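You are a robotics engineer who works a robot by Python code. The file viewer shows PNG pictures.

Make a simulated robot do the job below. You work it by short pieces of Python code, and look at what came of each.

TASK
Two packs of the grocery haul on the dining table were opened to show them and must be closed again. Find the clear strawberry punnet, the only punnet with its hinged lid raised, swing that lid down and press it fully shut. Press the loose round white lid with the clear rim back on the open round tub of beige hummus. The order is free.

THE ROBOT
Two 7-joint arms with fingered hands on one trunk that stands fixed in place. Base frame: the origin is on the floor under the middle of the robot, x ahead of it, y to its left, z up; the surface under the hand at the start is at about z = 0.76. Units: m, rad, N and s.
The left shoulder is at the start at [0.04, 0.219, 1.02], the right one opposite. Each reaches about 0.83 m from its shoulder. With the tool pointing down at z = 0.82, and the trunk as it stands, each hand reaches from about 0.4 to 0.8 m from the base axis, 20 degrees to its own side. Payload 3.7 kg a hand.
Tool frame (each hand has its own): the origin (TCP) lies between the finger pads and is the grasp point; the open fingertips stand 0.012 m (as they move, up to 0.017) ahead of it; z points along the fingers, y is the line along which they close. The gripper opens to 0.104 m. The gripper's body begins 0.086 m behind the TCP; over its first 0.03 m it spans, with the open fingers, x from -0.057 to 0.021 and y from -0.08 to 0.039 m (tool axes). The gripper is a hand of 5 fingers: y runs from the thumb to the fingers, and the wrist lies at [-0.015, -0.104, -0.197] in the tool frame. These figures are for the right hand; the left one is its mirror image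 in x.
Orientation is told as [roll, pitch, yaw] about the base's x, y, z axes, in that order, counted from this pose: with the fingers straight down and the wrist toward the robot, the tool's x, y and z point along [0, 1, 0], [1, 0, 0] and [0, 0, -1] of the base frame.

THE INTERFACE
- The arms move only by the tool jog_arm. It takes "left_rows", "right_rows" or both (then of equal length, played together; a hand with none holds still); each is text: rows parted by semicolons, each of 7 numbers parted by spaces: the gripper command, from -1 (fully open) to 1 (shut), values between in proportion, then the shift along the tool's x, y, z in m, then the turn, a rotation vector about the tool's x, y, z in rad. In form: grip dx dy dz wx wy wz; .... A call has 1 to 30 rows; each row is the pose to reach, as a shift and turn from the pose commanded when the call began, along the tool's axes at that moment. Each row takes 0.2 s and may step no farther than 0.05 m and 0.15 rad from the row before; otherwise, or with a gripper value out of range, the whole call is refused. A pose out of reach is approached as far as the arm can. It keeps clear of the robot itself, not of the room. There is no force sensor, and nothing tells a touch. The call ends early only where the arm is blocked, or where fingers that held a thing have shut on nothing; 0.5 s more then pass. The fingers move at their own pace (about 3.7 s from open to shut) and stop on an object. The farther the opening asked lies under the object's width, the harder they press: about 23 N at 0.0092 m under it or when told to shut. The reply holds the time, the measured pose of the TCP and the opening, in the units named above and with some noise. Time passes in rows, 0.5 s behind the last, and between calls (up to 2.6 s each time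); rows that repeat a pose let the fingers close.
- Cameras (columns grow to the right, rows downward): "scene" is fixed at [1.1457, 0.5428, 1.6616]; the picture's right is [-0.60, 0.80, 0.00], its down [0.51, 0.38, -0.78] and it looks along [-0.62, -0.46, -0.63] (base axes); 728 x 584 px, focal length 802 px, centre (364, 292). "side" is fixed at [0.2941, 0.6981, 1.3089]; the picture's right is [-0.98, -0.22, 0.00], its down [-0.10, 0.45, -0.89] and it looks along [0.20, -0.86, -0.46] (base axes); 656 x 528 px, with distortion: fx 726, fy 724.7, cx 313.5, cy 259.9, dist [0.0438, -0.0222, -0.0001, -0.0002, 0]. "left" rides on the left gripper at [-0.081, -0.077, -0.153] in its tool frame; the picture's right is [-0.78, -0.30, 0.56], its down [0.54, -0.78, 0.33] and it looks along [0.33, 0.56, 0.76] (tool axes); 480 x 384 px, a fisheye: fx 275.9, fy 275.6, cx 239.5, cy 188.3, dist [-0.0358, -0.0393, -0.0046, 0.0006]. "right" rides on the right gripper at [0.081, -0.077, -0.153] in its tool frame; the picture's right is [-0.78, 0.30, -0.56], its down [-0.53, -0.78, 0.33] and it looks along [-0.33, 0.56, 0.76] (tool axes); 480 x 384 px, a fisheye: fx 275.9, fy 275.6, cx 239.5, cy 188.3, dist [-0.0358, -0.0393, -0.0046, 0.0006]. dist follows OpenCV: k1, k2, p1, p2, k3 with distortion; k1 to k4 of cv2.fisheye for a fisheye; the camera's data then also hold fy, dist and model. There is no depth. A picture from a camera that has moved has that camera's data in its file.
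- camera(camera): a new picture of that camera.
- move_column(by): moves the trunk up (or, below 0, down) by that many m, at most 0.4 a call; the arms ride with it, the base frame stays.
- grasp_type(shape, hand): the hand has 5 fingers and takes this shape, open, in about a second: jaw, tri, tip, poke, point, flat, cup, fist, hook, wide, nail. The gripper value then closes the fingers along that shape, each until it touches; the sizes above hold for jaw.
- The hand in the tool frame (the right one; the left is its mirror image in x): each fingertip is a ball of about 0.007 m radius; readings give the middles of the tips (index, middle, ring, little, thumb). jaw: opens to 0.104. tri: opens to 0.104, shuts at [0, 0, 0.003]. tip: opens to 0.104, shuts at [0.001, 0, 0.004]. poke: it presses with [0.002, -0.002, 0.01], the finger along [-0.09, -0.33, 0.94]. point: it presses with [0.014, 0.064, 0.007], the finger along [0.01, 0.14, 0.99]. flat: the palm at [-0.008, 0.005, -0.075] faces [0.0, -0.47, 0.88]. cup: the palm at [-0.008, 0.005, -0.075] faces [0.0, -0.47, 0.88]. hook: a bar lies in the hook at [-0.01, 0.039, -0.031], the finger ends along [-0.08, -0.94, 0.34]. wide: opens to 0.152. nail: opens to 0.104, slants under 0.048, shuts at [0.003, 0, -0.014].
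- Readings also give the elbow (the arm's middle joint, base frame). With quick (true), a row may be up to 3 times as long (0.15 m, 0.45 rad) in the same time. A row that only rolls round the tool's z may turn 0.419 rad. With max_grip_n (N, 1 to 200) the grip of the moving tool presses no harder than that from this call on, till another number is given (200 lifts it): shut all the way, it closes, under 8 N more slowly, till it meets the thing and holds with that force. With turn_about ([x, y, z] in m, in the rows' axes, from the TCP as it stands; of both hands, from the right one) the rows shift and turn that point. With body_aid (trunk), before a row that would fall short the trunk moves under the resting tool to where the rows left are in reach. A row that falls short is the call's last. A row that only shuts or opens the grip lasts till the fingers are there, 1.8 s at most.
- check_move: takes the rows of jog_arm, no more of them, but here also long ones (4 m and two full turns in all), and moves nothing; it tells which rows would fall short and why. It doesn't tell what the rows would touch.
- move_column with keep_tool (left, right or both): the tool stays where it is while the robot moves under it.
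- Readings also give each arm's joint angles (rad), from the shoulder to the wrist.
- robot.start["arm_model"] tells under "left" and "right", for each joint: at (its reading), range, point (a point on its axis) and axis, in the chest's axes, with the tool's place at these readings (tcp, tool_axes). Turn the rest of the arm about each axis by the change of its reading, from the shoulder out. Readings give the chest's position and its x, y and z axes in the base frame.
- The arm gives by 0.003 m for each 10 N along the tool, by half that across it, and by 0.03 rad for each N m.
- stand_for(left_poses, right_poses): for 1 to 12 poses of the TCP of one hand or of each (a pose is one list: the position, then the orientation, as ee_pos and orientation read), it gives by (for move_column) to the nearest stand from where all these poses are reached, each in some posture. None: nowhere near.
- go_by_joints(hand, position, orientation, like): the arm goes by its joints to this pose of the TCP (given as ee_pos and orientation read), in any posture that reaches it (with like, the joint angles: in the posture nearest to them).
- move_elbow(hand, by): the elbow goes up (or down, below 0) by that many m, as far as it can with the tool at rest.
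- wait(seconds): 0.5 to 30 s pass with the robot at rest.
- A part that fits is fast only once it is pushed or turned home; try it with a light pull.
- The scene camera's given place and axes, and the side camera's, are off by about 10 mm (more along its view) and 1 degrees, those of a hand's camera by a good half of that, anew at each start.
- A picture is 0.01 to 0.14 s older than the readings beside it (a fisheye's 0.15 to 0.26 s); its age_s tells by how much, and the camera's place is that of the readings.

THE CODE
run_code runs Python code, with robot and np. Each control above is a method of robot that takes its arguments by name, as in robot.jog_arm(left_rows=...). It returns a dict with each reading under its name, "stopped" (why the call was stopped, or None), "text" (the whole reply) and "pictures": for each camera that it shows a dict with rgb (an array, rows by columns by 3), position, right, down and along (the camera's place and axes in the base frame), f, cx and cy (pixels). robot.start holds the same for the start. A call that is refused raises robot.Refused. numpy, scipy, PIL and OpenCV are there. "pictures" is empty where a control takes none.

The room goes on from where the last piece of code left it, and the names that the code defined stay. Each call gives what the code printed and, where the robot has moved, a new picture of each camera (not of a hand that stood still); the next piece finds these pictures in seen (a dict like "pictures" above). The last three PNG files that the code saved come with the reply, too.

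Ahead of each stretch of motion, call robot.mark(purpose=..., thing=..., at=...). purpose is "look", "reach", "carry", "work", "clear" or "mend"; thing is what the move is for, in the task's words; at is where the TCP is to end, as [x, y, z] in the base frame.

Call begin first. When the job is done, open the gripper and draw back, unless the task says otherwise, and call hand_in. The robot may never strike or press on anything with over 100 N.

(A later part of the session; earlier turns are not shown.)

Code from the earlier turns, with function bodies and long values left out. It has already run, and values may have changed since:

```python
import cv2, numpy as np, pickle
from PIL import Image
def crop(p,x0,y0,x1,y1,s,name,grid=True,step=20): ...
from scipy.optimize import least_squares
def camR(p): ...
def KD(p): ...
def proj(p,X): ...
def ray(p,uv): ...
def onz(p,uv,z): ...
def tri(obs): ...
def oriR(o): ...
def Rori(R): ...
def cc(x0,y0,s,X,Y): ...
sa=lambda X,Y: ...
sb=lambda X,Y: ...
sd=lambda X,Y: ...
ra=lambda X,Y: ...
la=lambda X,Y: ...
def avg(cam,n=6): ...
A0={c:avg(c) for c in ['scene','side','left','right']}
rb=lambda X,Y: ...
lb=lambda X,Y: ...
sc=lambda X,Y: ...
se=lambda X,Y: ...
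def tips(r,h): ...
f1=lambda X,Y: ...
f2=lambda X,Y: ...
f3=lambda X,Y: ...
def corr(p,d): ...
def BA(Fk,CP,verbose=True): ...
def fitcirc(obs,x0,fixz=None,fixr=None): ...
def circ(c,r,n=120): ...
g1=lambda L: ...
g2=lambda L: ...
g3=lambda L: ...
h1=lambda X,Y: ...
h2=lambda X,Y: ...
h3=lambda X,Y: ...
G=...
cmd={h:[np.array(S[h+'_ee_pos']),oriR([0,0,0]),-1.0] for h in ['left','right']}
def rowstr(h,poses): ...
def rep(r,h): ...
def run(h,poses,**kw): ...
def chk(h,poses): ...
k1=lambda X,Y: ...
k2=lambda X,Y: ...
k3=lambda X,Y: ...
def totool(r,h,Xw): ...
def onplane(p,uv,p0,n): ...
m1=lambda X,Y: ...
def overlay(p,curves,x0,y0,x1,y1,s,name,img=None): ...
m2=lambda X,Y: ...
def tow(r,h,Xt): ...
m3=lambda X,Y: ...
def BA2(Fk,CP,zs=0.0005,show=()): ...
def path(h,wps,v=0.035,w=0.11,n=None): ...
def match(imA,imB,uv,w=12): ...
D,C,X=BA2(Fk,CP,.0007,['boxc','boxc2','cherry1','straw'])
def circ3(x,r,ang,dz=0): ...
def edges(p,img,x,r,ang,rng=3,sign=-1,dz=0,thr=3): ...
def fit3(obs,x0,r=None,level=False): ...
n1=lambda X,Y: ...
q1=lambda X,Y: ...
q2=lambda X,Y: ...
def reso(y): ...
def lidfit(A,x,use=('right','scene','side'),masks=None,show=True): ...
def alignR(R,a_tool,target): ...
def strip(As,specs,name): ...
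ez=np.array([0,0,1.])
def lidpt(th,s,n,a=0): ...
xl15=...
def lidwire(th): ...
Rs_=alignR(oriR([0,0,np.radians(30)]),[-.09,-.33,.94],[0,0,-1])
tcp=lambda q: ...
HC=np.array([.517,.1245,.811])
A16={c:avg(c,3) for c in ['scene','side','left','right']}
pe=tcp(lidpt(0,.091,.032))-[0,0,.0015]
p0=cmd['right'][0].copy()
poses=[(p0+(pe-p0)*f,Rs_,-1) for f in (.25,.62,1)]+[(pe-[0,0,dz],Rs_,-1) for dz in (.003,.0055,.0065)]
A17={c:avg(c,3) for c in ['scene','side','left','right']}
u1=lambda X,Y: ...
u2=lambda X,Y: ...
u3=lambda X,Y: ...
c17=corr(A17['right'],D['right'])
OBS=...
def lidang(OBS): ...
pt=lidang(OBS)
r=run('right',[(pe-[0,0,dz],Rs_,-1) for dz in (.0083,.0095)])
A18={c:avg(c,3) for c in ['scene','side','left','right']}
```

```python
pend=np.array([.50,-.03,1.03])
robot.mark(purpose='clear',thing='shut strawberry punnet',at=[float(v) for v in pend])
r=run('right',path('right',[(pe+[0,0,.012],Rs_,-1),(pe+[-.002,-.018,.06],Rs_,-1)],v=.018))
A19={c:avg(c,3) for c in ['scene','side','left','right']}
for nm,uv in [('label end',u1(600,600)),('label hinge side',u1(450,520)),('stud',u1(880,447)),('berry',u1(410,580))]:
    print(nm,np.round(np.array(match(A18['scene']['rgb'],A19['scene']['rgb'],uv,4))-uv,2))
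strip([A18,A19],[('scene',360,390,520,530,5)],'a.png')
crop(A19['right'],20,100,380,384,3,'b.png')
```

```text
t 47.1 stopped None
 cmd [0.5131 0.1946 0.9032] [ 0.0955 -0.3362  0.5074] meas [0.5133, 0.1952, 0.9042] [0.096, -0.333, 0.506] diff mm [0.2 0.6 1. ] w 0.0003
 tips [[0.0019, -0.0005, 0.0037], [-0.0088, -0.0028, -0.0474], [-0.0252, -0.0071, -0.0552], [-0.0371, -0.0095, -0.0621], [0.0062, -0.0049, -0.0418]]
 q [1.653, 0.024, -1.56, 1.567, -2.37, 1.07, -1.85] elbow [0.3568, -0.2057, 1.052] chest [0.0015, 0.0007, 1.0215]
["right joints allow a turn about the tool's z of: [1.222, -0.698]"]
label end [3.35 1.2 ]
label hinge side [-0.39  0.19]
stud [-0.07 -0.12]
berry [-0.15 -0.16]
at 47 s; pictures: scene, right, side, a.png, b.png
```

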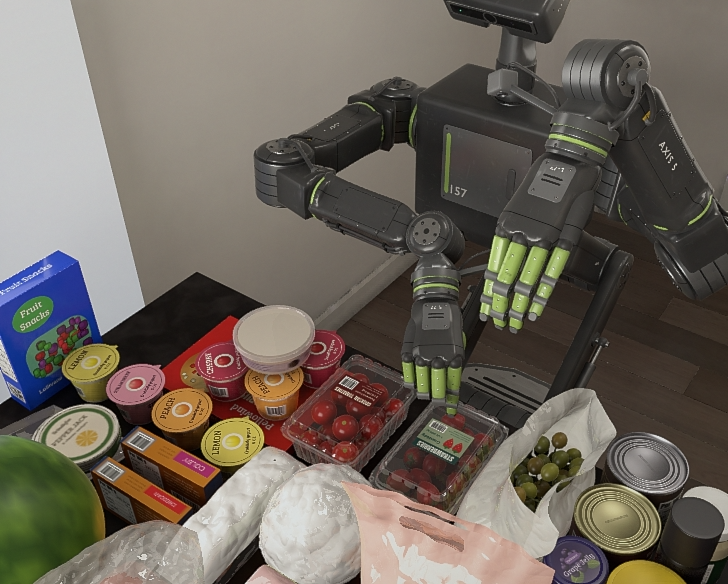

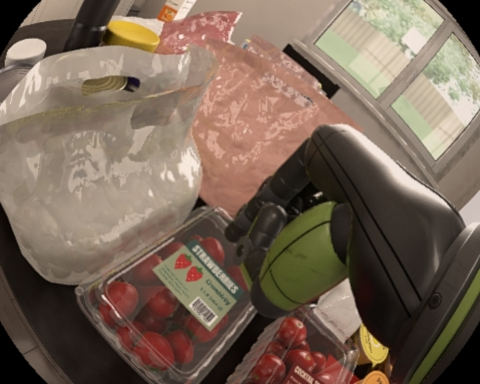

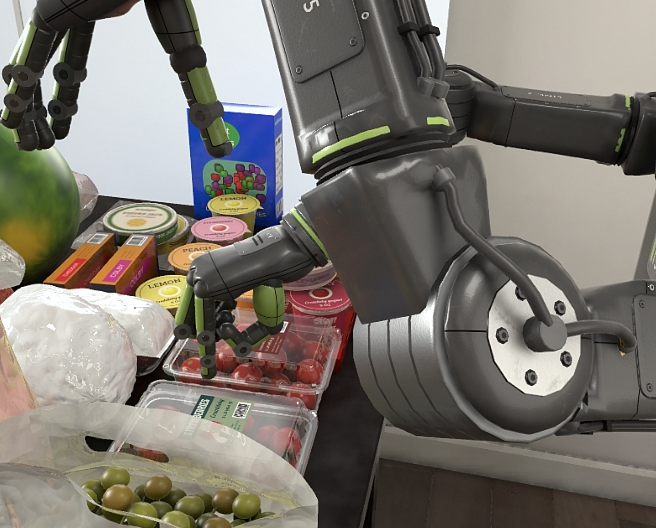

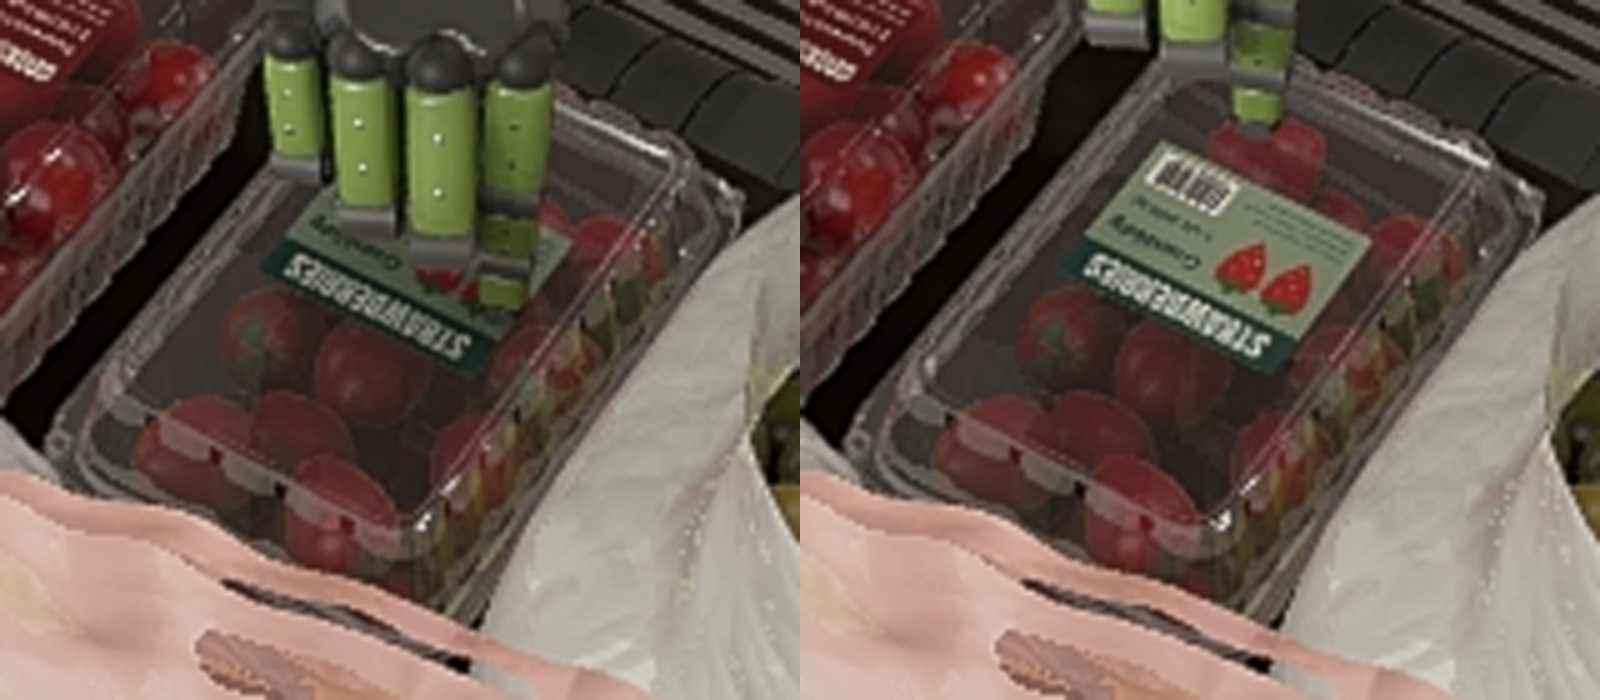

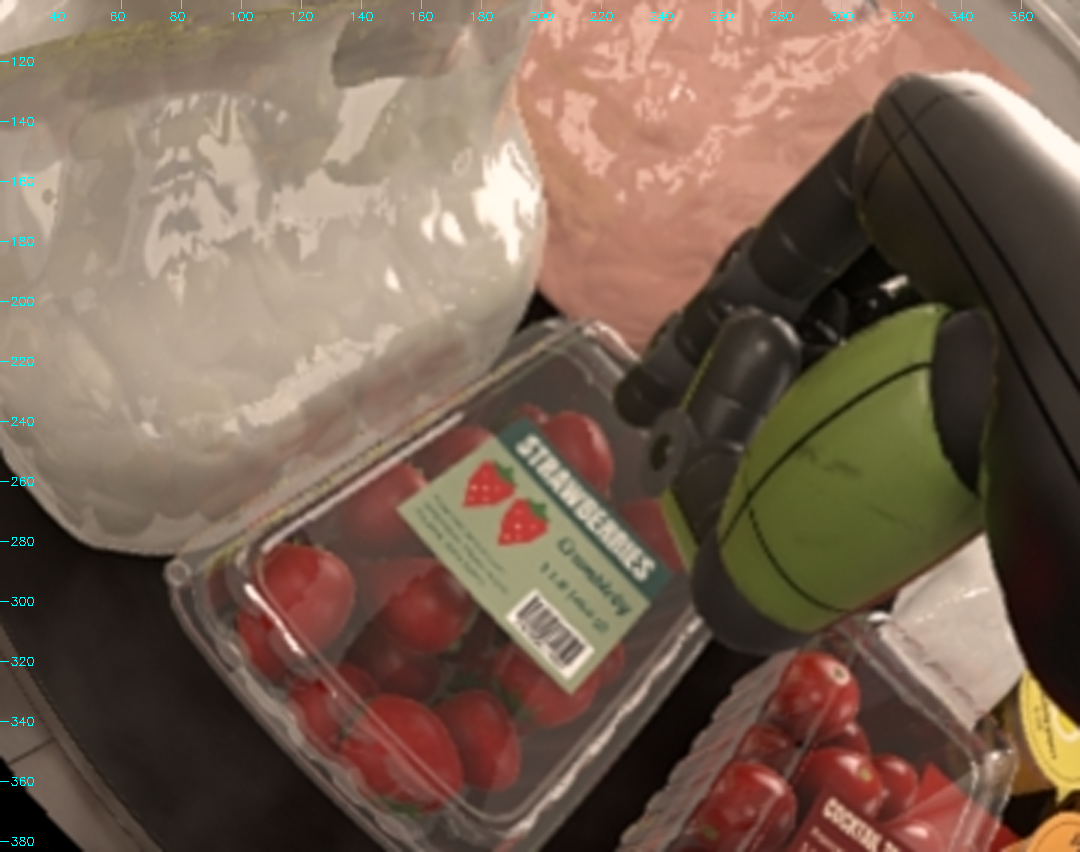

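```python
def ncc(a,b,x0,y0,x1,y1,s=10,m=3):
    g=lambda im,e:cv2.resize(cv2.cvtColor(im[y0-e:y1+e,x0-e:x1+e],cv2.COLOR_RGB2GRAY),None,fx=s,fy=s,interpolation=cv2.INTER_CUBIC)
    _,v,_,l=cv2.minMaxLoc(cv2.matchTemplate(g(b,m),g(a,0),cv2.TM_CCOEFF_NORMED)); return np.array(l)/s-m,round(v,2)
print('label',ncc(A18['scene']['rgb'],A19['scene']['rgb'],438,453,455,464),'stud',ncc(A18['scene']['rgb'],A19['scene']['rgb'],500,424,510,433))
v1=lambda X,Y:cc(360,390,5,X-800,Y); v2=lambda X,Y:cc(20,100,3,X,Y); c19=corr(A19['right'],D['right'])
O2=OBS+[(3,'lab1',C['scene'],v1(1275,374)),(3,'lab4',C['scene'],v1(1060,270)),(3,'lab2',C['scene'],v1(1371,238)),(3,'lab3',C['scene'],v1(1164,140)),(3,'studTN',C['scene'],v1(1529,196)),(3,'lab1',c19,v2(527,417)),(3,'lab2',c19,v2(396,509)),(3,'lab3',c19,v2(570,695)),(3,'studTN',c19,v2(178,574))]
pt=lidang(O2)
```

```text
label (array([-0.1, -0.2]), 0.95) stud (array([-0.1, -0.1]), 0.99)
hinge [0.1259 0.8125 0.036  0.0029 0.0243] angles [100.8385   6.7042   0.315   -0.0286] +- [0.3547 0.4433 0.4574 0.4777] rms mm 0.5951180273931128
at 47 s; pictures: none, as the robot has not moved
```

```python
pend=np.array([.51,-.01,1.03]); Re=oriR([0,0,0])
robot.mark(purpose='clear',thing='shut strawberry punnet',at=[float(v) for v in pend])
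r=run('right',path('right',[(pend,Re,-1)],v=.04))
r=robot.grasp_type(shape='jaw',hand='right'); rep(r,'right')
A20={c:avg(c,3) for c in ['scene','side','left','right']}
xl20=lidfit(A20,xl15,use=('scene','side'),masks={'side':lambda u:u[0]<310},show=False)
print('label',ncc(A19['scene']['rgb'],A20['scene']['rgb'],438,453,455,464))
Image.fromarray(np.vstack([cv2.resize(A['scene']['rgb'][245:],None,fx=2,fy=2,interpolation=cv2.INTER_CUBIC) for A in (A0,A20)])).save('a.png')
```

```text
t 49.3 stopped None
 cmd [ 0.51 -0.01  1.03] [ 0.  0. -0.] meas [0.5095, -0.0099, 1.0324] [0.004, 0.0, 0.005] diff mm [-0.5  0.1  2.4] w 0.0003
 tips [[0.0019, -0.0005, 0.0037], [-0.0088, -0.0028, -0.0474], [-0.0252, -0.0071, -0.0552], [-0.0371, -0.0095, -0.0621], [0.0062, -0.0049, -0.0418]]
 q [1.963, 0.309, -1.401, 1.573, -1.81, 1.655, -1.909] elbow [0.3257, -0.2974, 1.1459] chest [0.0025, 0.0003, 1.0233]
["right joints allow a turn about the tool's z of: [1.396, -0.873]"]
t 50.2 stopped None
 cmd [ 0.51 -0.01  1.03] [ 0.  0. -0.] meas [0.5096, -0.0095, 1.0321] [0.002, 0.0, 0.005] diff mm [-0.4  0.5  2.1] w 0.0938
 tips [[0.0071, 0.0559, 0.0029], [-0.011, 0.0513, 0.0041], [-0.0273, 0.0541, 0.0019], [-0.0421, 0.0477, -0.0149], [0.0007, -0.0559, 0.0032]]
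 q [1.963, 0.307, -1.403, 1.573, -1.812, 1.655, -1.911] elbow [0.3212, -0.2956, 1.1449] chest [0.0026, 0.0003, 1.0233]
[ 0.5095 -0.1125  0.8812  0.006   0.0196  0.0546] 0.26 [71, 29]
label (array([0., 0.]), 1.0)
at 50 s; pictures: scene, right, side, a.png
```

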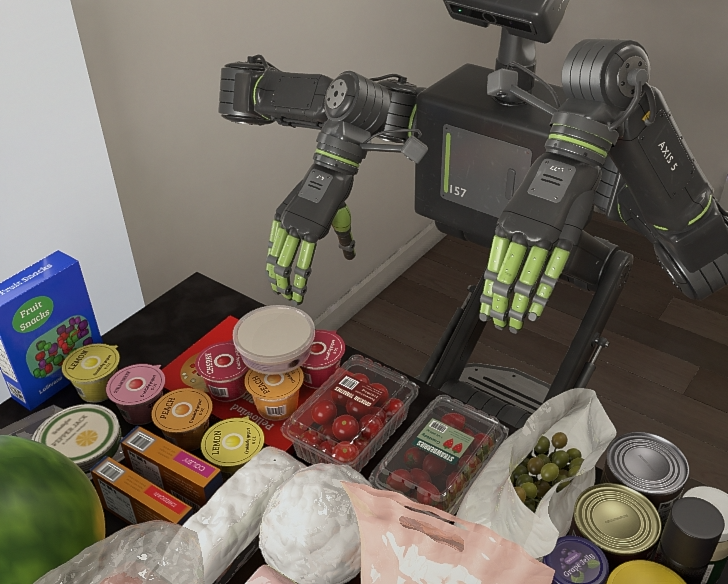

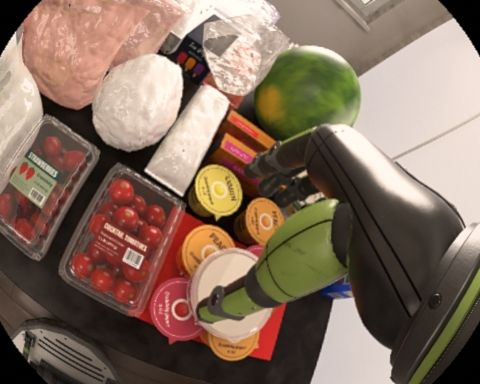

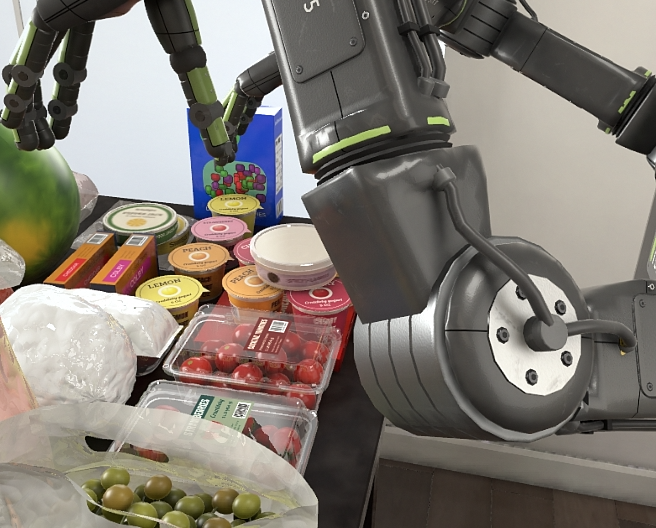

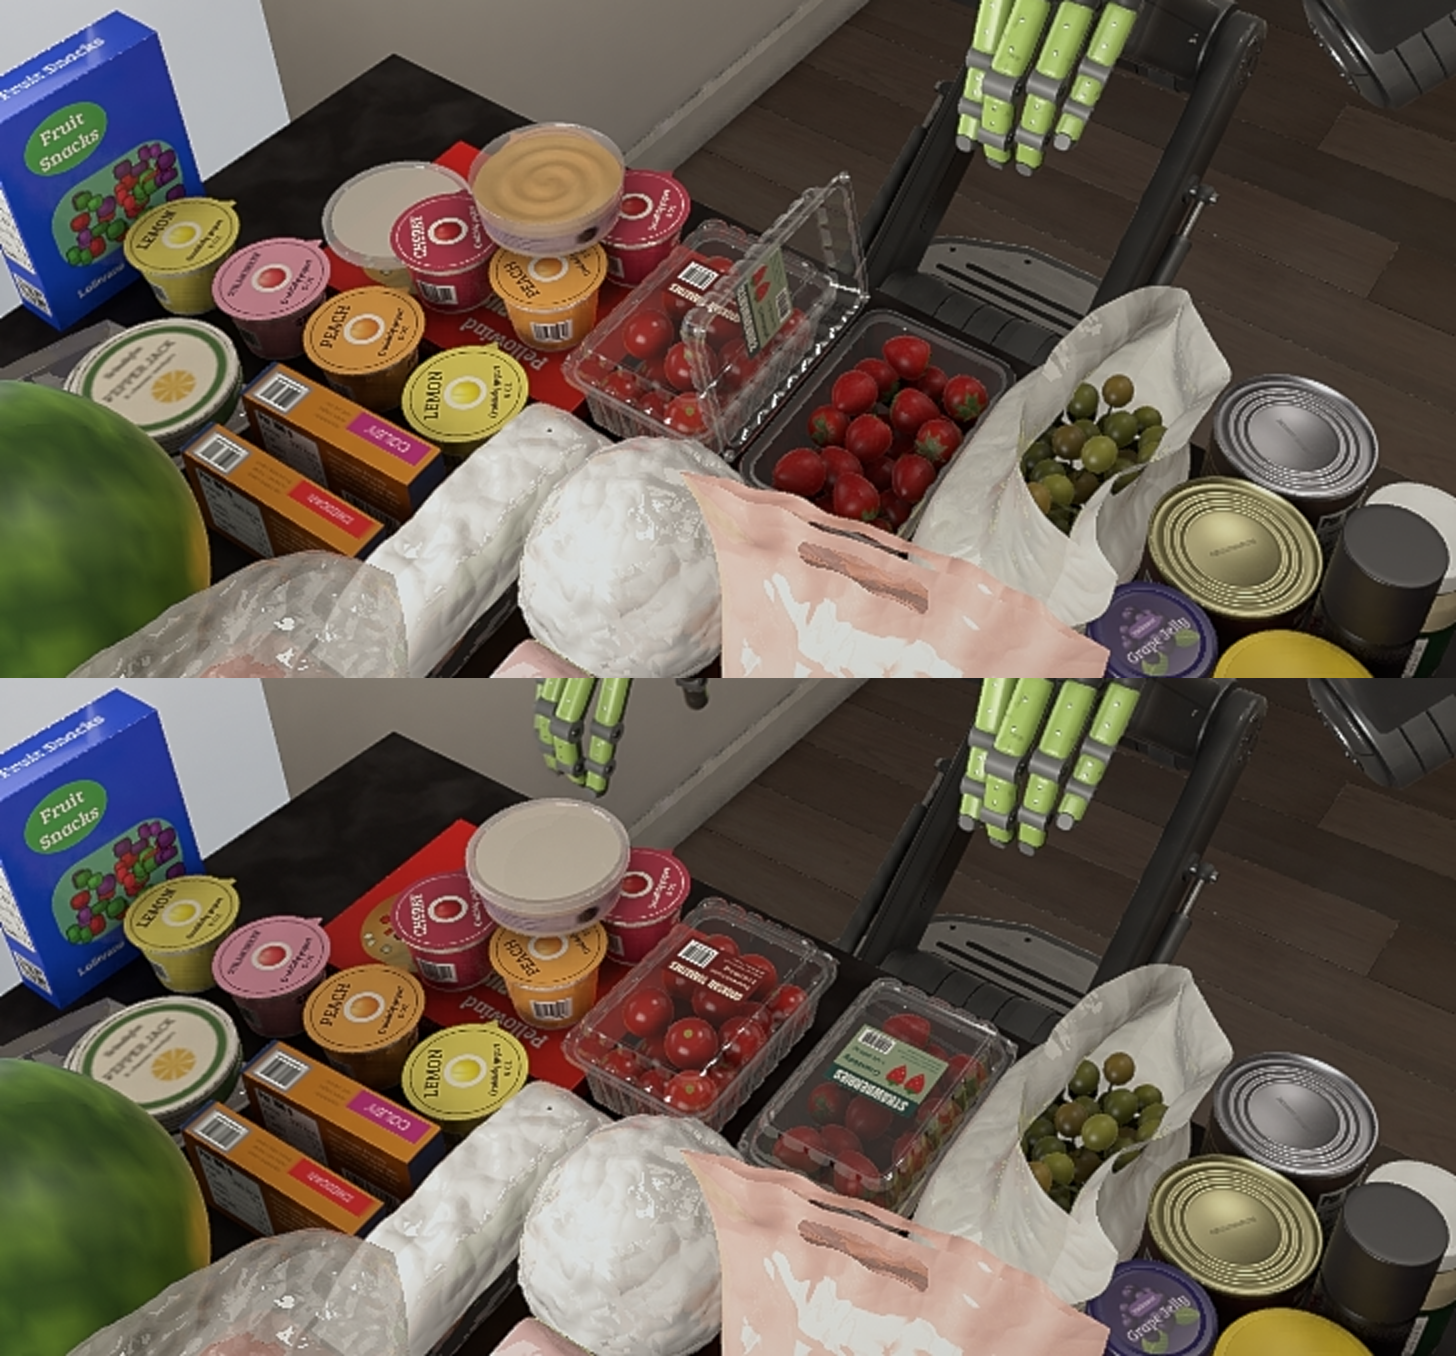

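Request:
hand_in()

```text
Handed in.
```

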